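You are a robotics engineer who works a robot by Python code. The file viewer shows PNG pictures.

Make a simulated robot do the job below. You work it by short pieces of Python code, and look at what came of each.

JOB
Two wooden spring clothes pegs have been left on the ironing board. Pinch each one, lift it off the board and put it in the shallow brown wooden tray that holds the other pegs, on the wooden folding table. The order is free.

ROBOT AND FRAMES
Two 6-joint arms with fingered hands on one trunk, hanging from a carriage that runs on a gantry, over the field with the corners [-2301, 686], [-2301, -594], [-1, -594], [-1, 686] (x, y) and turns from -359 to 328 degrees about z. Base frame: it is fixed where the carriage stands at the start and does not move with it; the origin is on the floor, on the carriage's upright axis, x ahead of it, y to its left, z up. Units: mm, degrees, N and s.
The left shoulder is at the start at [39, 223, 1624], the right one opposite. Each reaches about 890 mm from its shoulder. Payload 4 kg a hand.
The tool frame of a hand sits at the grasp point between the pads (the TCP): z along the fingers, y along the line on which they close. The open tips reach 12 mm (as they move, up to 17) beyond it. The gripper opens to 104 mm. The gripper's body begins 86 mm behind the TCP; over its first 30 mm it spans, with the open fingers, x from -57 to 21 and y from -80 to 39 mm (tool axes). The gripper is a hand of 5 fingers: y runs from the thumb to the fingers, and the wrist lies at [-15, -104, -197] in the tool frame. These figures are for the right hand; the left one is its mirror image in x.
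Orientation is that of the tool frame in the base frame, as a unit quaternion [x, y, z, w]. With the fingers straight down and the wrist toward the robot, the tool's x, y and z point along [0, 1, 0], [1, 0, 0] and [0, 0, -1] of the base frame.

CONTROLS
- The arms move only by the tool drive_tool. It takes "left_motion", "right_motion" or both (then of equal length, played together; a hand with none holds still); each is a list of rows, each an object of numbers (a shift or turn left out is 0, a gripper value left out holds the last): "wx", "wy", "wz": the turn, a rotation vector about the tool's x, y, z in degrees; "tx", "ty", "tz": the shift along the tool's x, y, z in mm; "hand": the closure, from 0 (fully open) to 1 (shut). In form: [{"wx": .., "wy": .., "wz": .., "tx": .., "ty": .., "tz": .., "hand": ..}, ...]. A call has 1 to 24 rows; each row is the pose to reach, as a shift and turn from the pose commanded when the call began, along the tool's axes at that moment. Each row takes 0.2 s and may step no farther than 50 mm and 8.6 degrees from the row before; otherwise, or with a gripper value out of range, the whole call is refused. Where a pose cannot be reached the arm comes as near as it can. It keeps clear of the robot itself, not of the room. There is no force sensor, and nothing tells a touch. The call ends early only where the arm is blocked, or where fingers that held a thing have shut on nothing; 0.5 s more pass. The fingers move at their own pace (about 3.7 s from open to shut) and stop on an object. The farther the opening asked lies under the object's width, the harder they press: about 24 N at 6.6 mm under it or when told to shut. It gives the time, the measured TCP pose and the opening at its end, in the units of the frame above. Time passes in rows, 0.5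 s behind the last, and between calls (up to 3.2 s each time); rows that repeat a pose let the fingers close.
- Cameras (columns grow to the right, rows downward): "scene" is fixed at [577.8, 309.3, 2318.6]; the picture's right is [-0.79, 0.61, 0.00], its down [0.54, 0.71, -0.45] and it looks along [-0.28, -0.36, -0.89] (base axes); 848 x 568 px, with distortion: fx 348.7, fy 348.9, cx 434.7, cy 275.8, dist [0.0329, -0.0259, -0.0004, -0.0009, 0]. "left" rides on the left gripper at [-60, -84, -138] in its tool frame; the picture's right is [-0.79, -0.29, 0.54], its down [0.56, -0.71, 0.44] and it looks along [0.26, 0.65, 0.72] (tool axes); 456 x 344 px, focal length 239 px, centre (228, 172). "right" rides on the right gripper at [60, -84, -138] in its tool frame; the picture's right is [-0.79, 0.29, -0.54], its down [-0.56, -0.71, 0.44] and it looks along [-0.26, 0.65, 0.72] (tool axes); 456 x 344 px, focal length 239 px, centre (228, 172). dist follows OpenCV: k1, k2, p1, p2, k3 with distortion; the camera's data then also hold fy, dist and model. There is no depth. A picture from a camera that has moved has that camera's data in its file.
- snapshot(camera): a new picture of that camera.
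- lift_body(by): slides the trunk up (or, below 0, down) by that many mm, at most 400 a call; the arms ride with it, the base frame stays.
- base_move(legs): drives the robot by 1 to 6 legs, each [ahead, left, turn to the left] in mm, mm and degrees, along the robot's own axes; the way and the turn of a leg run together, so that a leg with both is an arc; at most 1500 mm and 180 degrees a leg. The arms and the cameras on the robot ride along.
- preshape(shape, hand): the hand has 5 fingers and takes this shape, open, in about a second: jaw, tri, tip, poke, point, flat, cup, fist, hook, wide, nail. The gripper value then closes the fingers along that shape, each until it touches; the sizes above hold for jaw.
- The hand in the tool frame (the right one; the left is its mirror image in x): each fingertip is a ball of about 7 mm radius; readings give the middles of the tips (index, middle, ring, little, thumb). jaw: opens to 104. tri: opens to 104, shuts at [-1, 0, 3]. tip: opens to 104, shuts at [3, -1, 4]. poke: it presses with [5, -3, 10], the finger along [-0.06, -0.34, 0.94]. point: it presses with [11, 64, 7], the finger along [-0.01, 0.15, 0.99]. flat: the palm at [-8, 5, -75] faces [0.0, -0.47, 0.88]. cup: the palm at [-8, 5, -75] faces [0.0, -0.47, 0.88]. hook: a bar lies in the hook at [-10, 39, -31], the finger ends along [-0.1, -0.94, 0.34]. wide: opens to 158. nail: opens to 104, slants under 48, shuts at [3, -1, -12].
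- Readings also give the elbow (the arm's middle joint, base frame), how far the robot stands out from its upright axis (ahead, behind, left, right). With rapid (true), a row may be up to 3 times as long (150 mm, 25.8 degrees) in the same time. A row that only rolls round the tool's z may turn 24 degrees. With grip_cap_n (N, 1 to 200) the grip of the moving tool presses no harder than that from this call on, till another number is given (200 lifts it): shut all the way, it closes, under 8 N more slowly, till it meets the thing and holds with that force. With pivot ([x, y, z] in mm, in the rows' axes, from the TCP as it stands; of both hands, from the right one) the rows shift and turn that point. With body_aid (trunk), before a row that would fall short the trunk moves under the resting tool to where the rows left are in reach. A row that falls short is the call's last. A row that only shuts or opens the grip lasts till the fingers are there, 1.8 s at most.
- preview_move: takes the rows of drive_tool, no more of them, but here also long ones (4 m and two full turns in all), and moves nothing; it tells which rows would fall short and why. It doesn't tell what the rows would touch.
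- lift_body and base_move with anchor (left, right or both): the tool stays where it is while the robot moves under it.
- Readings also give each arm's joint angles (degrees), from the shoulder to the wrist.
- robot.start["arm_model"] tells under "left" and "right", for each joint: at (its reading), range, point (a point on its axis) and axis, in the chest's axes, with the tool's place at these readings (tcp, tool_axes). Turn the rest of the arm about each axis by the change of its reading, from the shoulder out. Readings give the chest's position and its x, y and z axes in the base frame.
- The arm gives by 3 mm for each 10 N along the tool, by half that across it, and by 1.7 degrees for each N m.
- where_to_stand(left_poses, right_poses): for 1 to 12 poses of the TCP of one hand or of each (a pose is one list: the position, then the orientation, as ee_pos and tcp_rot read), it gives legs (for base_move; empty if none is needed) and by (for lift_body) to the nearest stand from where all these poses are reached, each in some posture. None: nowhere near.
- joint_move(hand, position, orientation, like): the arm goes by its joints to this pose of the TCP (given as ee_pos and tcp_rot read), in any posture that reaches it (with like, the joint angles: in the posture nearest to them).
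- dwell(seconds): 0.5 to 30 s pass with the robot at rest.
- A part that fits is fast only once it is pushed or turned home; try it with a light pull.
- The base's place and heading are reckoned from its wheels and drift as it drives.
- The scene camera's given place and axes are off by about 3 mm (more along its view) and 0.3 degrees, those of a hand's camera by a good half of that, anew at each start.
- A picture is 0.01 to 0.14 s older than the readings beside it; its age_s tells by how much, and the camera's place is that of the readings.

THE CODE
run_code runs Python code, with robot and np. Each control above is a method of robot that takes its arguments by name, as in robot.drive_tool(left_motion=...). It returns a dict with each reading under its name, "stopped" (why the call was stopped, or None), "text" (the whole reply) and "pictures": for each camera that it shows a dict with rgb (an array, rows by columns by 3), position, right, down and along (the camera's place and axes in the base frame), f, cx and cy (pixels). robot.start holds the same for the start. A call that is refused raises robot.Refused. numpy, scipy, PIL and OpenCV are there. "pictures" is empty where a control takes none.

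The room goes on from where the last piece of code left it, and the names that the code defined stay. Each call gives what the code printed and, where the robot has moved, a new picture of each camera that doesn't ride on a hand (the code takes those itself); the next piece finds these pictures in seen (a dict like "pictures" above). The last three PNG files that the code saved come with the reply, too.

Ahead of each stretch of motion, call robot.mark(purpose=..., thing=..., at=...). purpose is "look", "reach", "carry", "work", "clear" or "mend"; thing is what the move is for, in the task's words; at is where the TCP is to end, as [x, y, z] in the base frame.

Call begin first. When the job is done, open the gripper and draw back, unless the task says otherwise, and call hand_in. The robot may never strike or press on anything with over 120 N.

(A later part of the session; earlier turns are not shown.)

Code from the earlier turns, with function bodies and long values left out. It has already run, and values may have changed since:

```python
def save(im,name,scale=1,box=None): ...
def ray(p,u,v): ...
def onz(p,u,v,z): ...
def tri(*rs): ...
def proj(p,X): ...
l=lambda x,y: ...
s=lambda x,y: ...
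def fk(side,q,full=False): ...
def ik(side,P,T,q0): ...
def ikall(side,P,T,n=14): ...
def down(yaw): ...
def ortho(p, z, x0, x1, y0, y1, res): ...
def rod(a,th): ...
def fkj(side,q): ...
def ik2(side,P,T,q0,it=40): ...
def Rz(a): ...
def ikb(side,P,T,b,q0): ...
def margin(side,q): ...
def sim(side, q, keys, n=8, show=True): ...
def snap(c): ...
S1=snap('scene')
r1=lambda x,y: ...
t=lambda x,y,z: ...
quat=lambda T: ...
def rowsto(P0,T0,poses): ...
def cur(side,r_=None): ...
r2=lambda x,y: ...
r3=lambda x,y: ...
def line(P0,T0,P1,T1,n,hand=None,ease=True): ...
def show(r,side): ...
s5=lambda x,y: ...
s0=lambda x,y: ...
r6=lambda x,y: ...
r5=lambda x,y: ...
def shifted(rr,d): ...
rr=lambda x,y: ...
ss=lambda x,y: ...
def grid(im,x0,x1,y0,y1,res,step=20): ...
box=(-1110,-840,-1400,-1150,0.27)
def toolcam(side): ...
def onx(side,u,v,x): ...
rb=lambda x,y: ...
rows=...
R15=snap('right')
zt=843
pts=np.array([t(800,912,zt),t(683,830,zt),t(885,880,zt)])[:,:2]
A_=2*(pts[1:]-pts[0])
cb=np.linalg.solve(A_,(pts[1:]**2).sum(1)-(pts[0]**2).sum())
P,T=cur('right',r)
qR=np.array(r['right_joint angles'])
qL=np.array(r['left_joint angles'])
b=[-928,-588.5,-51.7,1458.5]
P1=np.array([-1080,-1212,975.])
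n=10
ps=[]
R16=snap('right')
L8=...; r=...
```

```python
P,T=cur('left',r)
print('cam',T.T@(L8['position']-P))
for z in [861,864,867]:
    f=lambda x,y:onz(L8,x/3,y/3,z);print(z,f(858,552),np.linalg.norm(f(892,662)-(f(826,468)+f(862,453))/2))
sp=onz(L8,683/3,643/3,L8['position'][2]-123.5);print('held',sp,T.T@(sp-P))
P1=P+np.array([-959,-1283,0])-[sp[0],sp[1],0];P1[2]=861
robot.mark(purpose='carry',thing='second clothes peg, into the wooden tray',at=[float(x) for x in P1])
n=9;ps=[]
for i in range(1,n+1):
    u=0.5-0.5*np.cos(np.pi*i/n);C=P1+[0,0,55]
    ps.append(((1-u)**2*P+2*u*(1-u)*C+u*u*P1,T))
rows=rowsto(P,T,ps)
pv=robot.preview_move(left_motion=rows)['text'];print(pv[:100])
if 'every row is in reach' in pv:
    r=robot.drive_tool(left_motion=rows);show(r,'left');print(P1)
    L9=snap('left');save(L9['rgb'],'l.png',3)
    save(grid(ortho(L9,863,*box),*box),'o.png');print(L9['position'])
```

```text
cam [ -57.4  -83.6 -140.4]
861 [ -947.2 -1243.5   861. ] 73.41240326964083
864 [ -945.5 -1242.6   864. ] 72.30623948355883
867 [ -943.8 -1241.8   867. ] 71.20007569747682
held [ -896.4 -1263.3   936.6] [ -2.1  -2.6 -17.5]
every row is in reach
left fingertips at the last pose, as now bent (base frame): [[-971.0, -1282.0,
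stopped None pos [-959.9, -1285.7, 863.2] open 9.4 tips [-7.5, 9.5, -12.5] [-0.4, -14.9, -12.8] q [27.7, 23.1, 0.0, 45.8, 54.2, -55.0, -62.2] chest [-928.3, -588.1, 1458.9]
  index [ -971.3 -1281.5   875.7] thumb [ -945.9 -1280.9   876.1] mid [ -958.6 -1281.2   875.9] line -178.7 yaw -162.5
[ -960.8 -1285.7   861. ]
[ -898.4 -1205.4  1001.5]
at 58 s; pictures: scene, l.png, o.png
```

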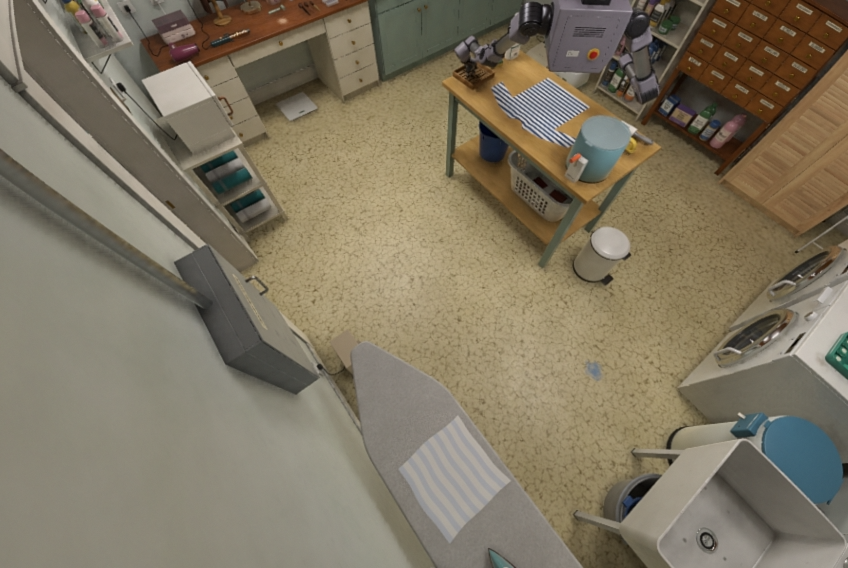

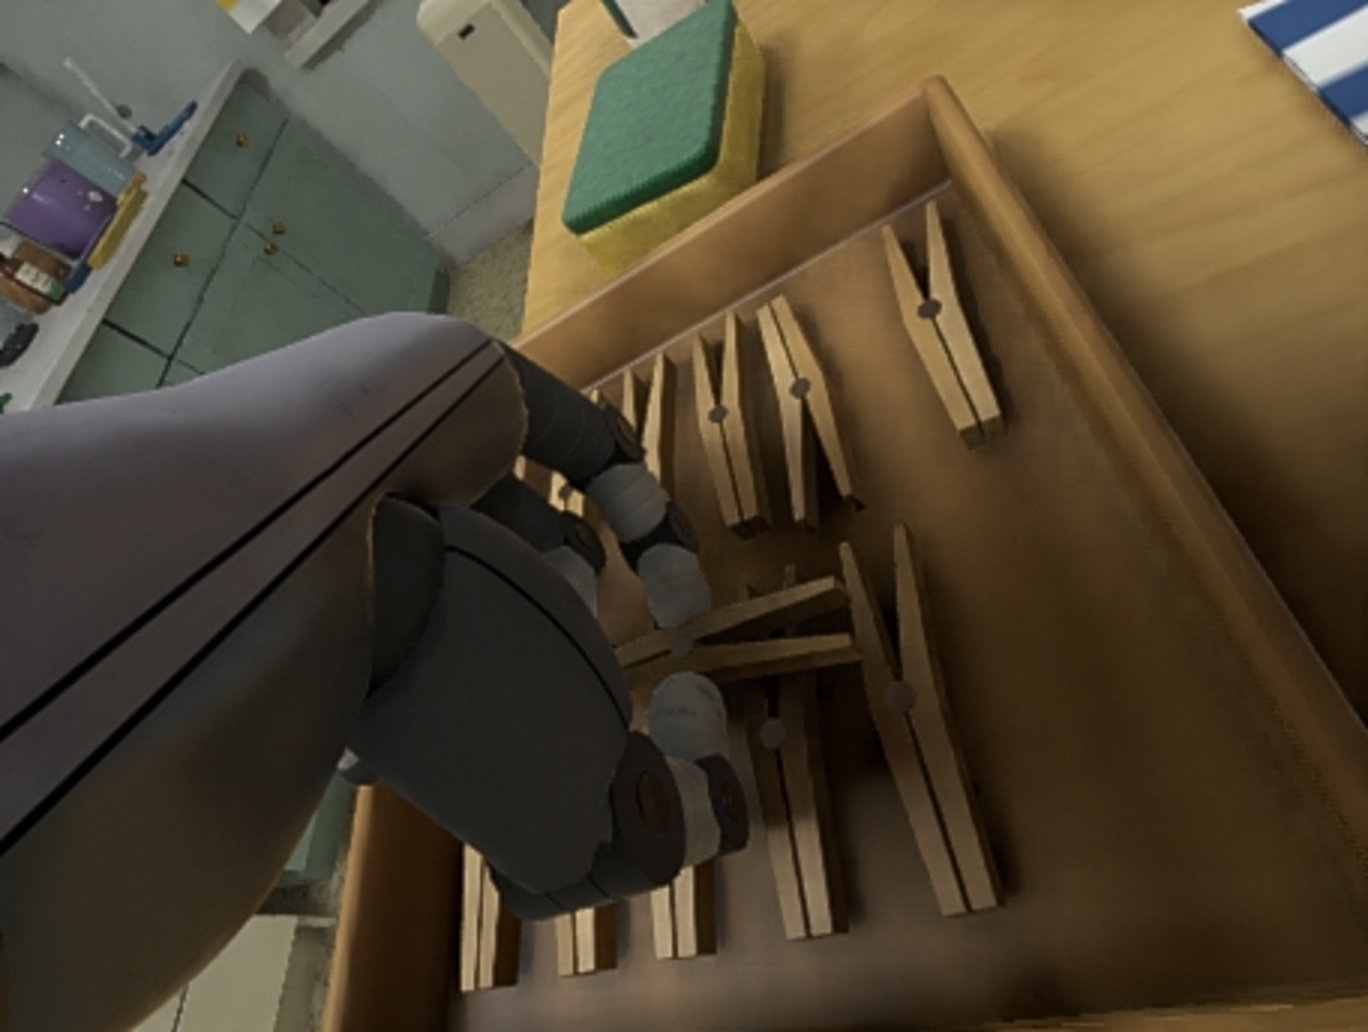

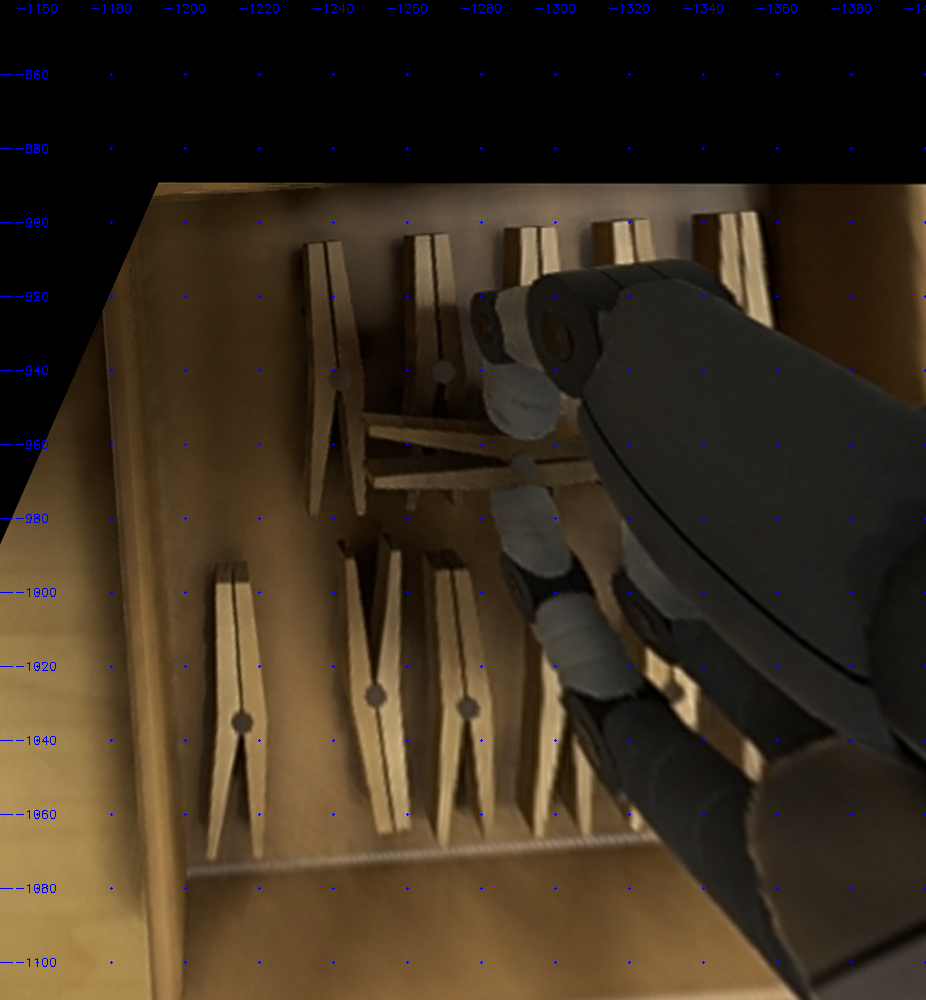

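```python
robot.mark(purpose='carry',thing='second clothes peg, set down in the wooden tray',at=[-960,-1286,860])
rows=[dict(tz=2),dict(tz=3)]+[dict(tz=3,hand=0.78)]*3
r=robot.drive_tool(left_motion=rows);show(r,'left')
L10=snap('left');save(L10['rgb'],'l.png',3)
```

```text
stopped None pos [-960.8, -1286.3, 857.5] open 21.9 tips [-6.7, 16.2, -11.6] [-1.1, -20.8, -12.3] q [28.7, 22.9, 0.0, 43.6, 54.6, -54.3, -63.6] chest [-928.4, -588.2, 1458.9]
  index [ -978.3 -1284.8   869. ] thumb [ -941.3 -1279.1   869.9] mid [ -959.8 -1281.9   869.5] line -171.1 yaw -162.5
at 60 s; pictures: scene, l.png
```

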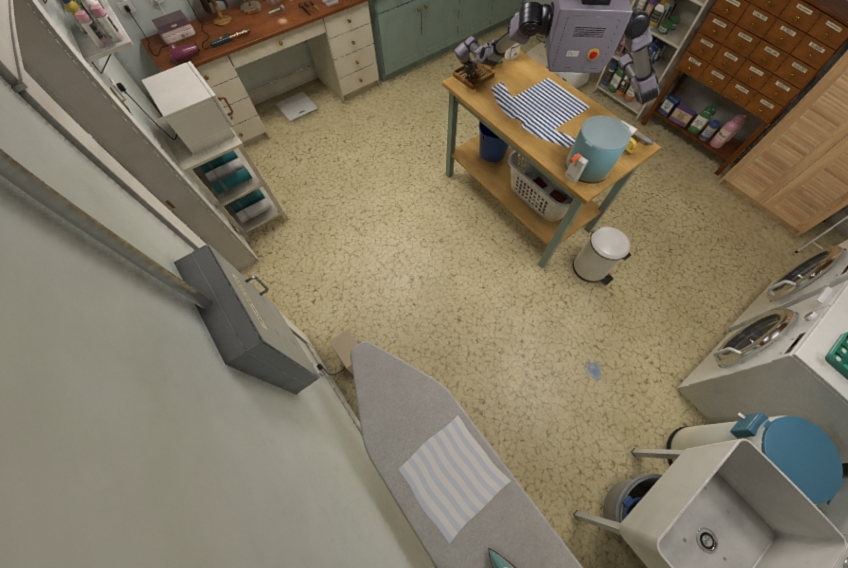

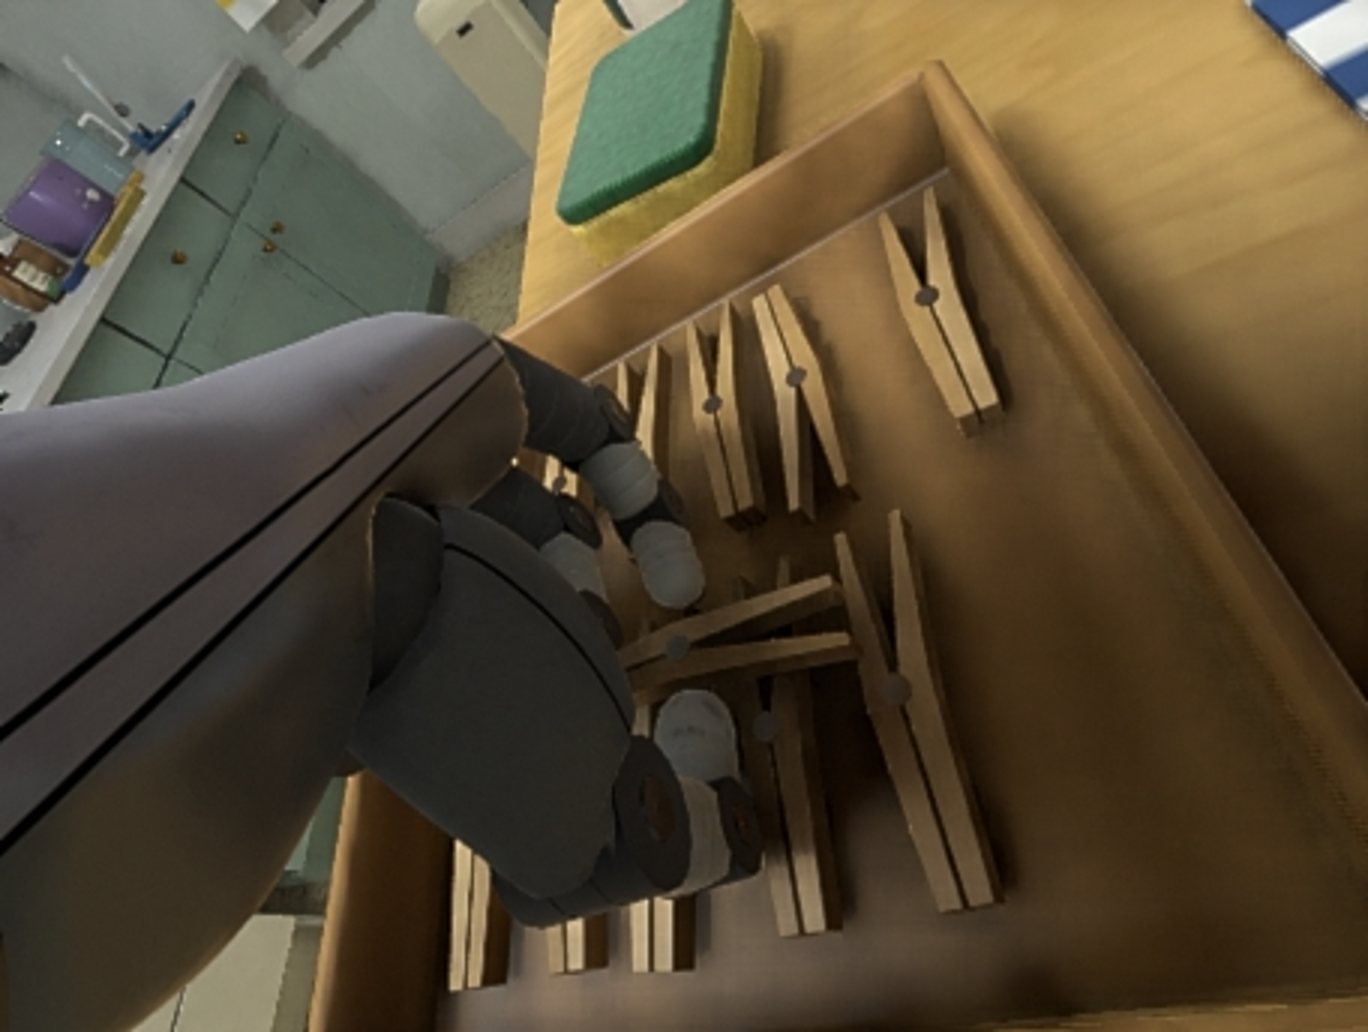

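```python
P,T=cur('left',r)
P1=np.array([-880,-1250,1010.])
robot.mark(purpose='clear',thing='second clothes peg in the wooden tray',at=[float(x) for x in P1])
n=12;ps=[]
for i in range(1,n+1):
    u=0.5-0.5*np.cos(np.pi*i/n);C=P+[0,0,100]
    p=(1-u)**2*P+2*u*(1-u)*C+u*u*P1
    ps.append((p,T,0.0 if p[2]>885 else 0.78))
r=robot.drive_tool(left_motion=rowsto(P,T,ps));show(r,'left');show(r,'right')
L11=snap('left');save(L11['rgb'],'l.png',3)
S9=snap('scene')
save(np.hstack([S1['rgb'][0:240,430:680],S9['rgb'][0:240,430:680]]),'s.png',3)
```

```text
stopped None pos [-879.5, -1251.5, 1011.3] open 97.0 tips [-11.0, 56.6, 3.9] [-0.4, -59.3, 1.9] q [1.1, 47.1, 0.0, 94.8, 66.1, -62.3, -32.1] chest [-928.3, -588.2, 1458.9]
  index [ -936.8 -1258.   1007.2] thumb [ -823.1 -1233.3  1009.7] mid [ -879.9 -1245.7  1008.4] line -167.7 yaw -162.5
stopped None pos [-1568.6, -557.9, 973.6] open 100.2 tips [11.2, 58.5, 3.4] [-0.4, -59.2, 2.5] q [-14.9, 34.3, 0.0, 104.7, 1.1, -67.2, 61.9] chest [-928.3, -588.2, 1458.9]
  index [-1626.5  -572.    970.2] thumb [-1509.5  -554.6   971.1] mid [-1568.   -563.3   970.7] line -171.5 yaw -177.2
at 64 s; pictures: scene, l.png, s.png
```

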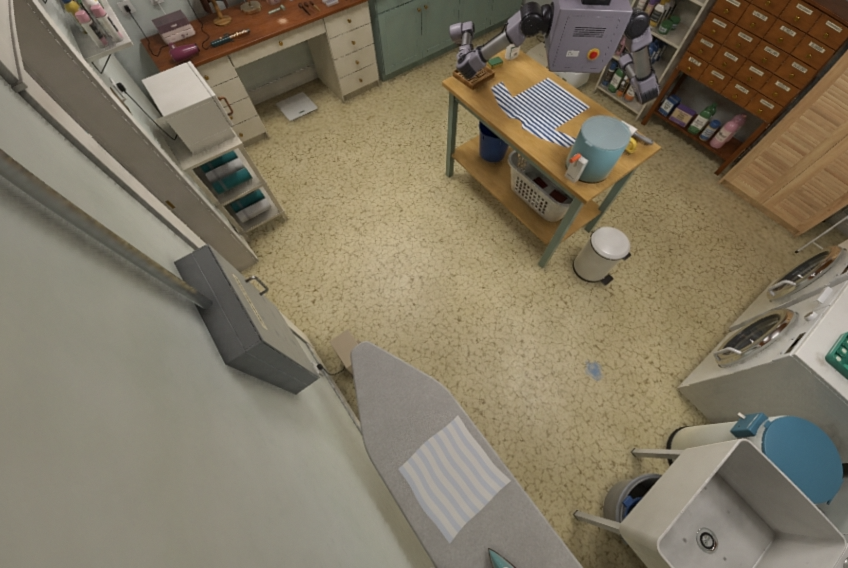

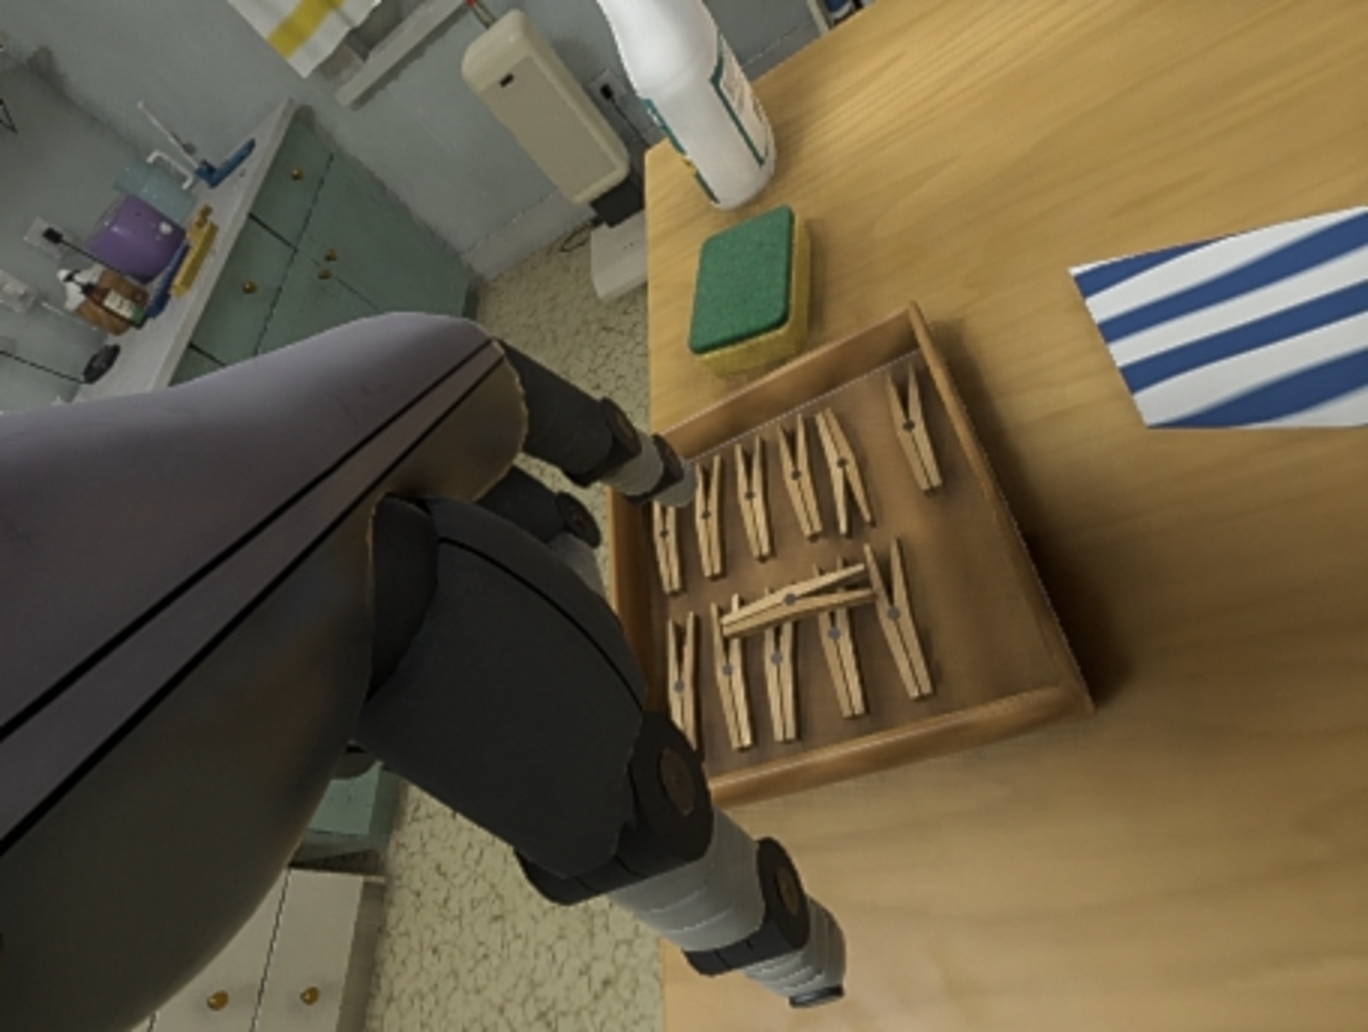

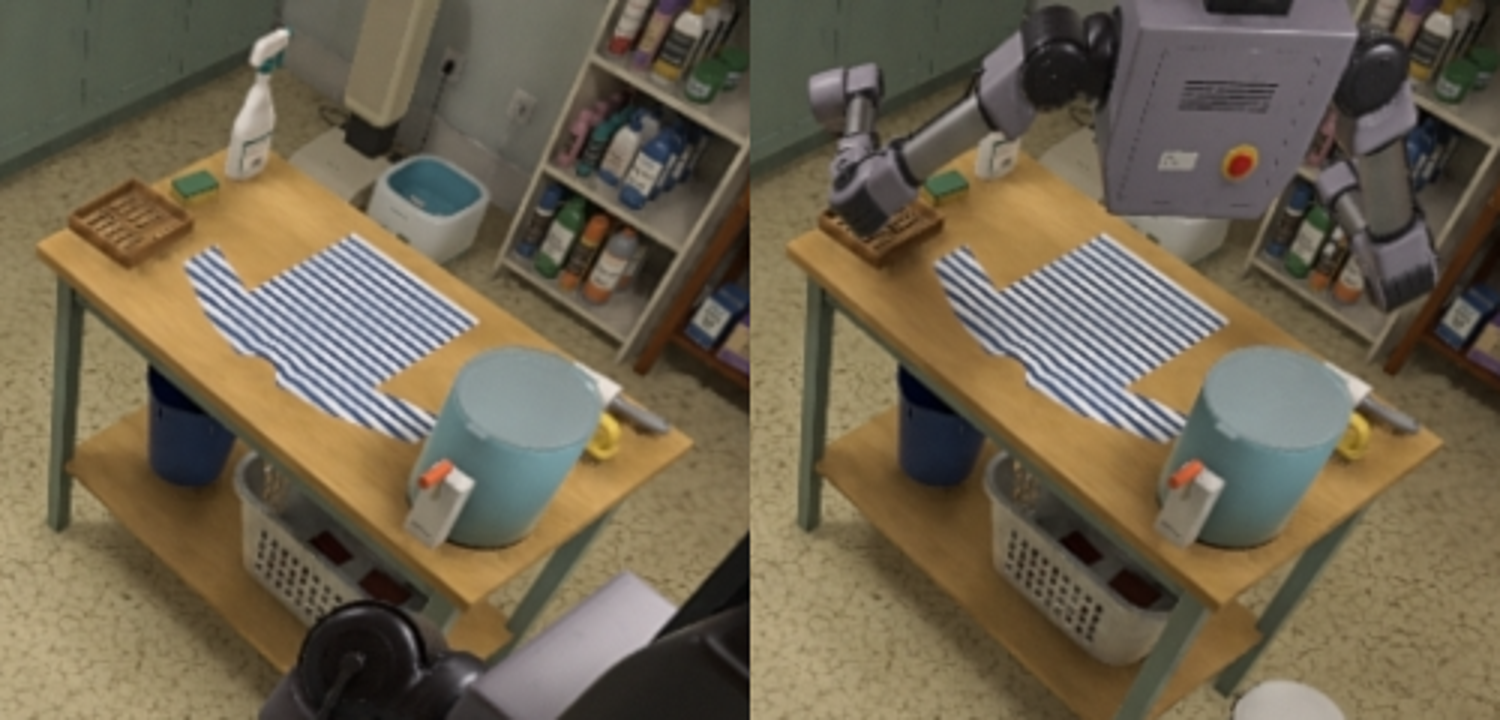

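Request:
hand_in()

```text
Handed in.
```

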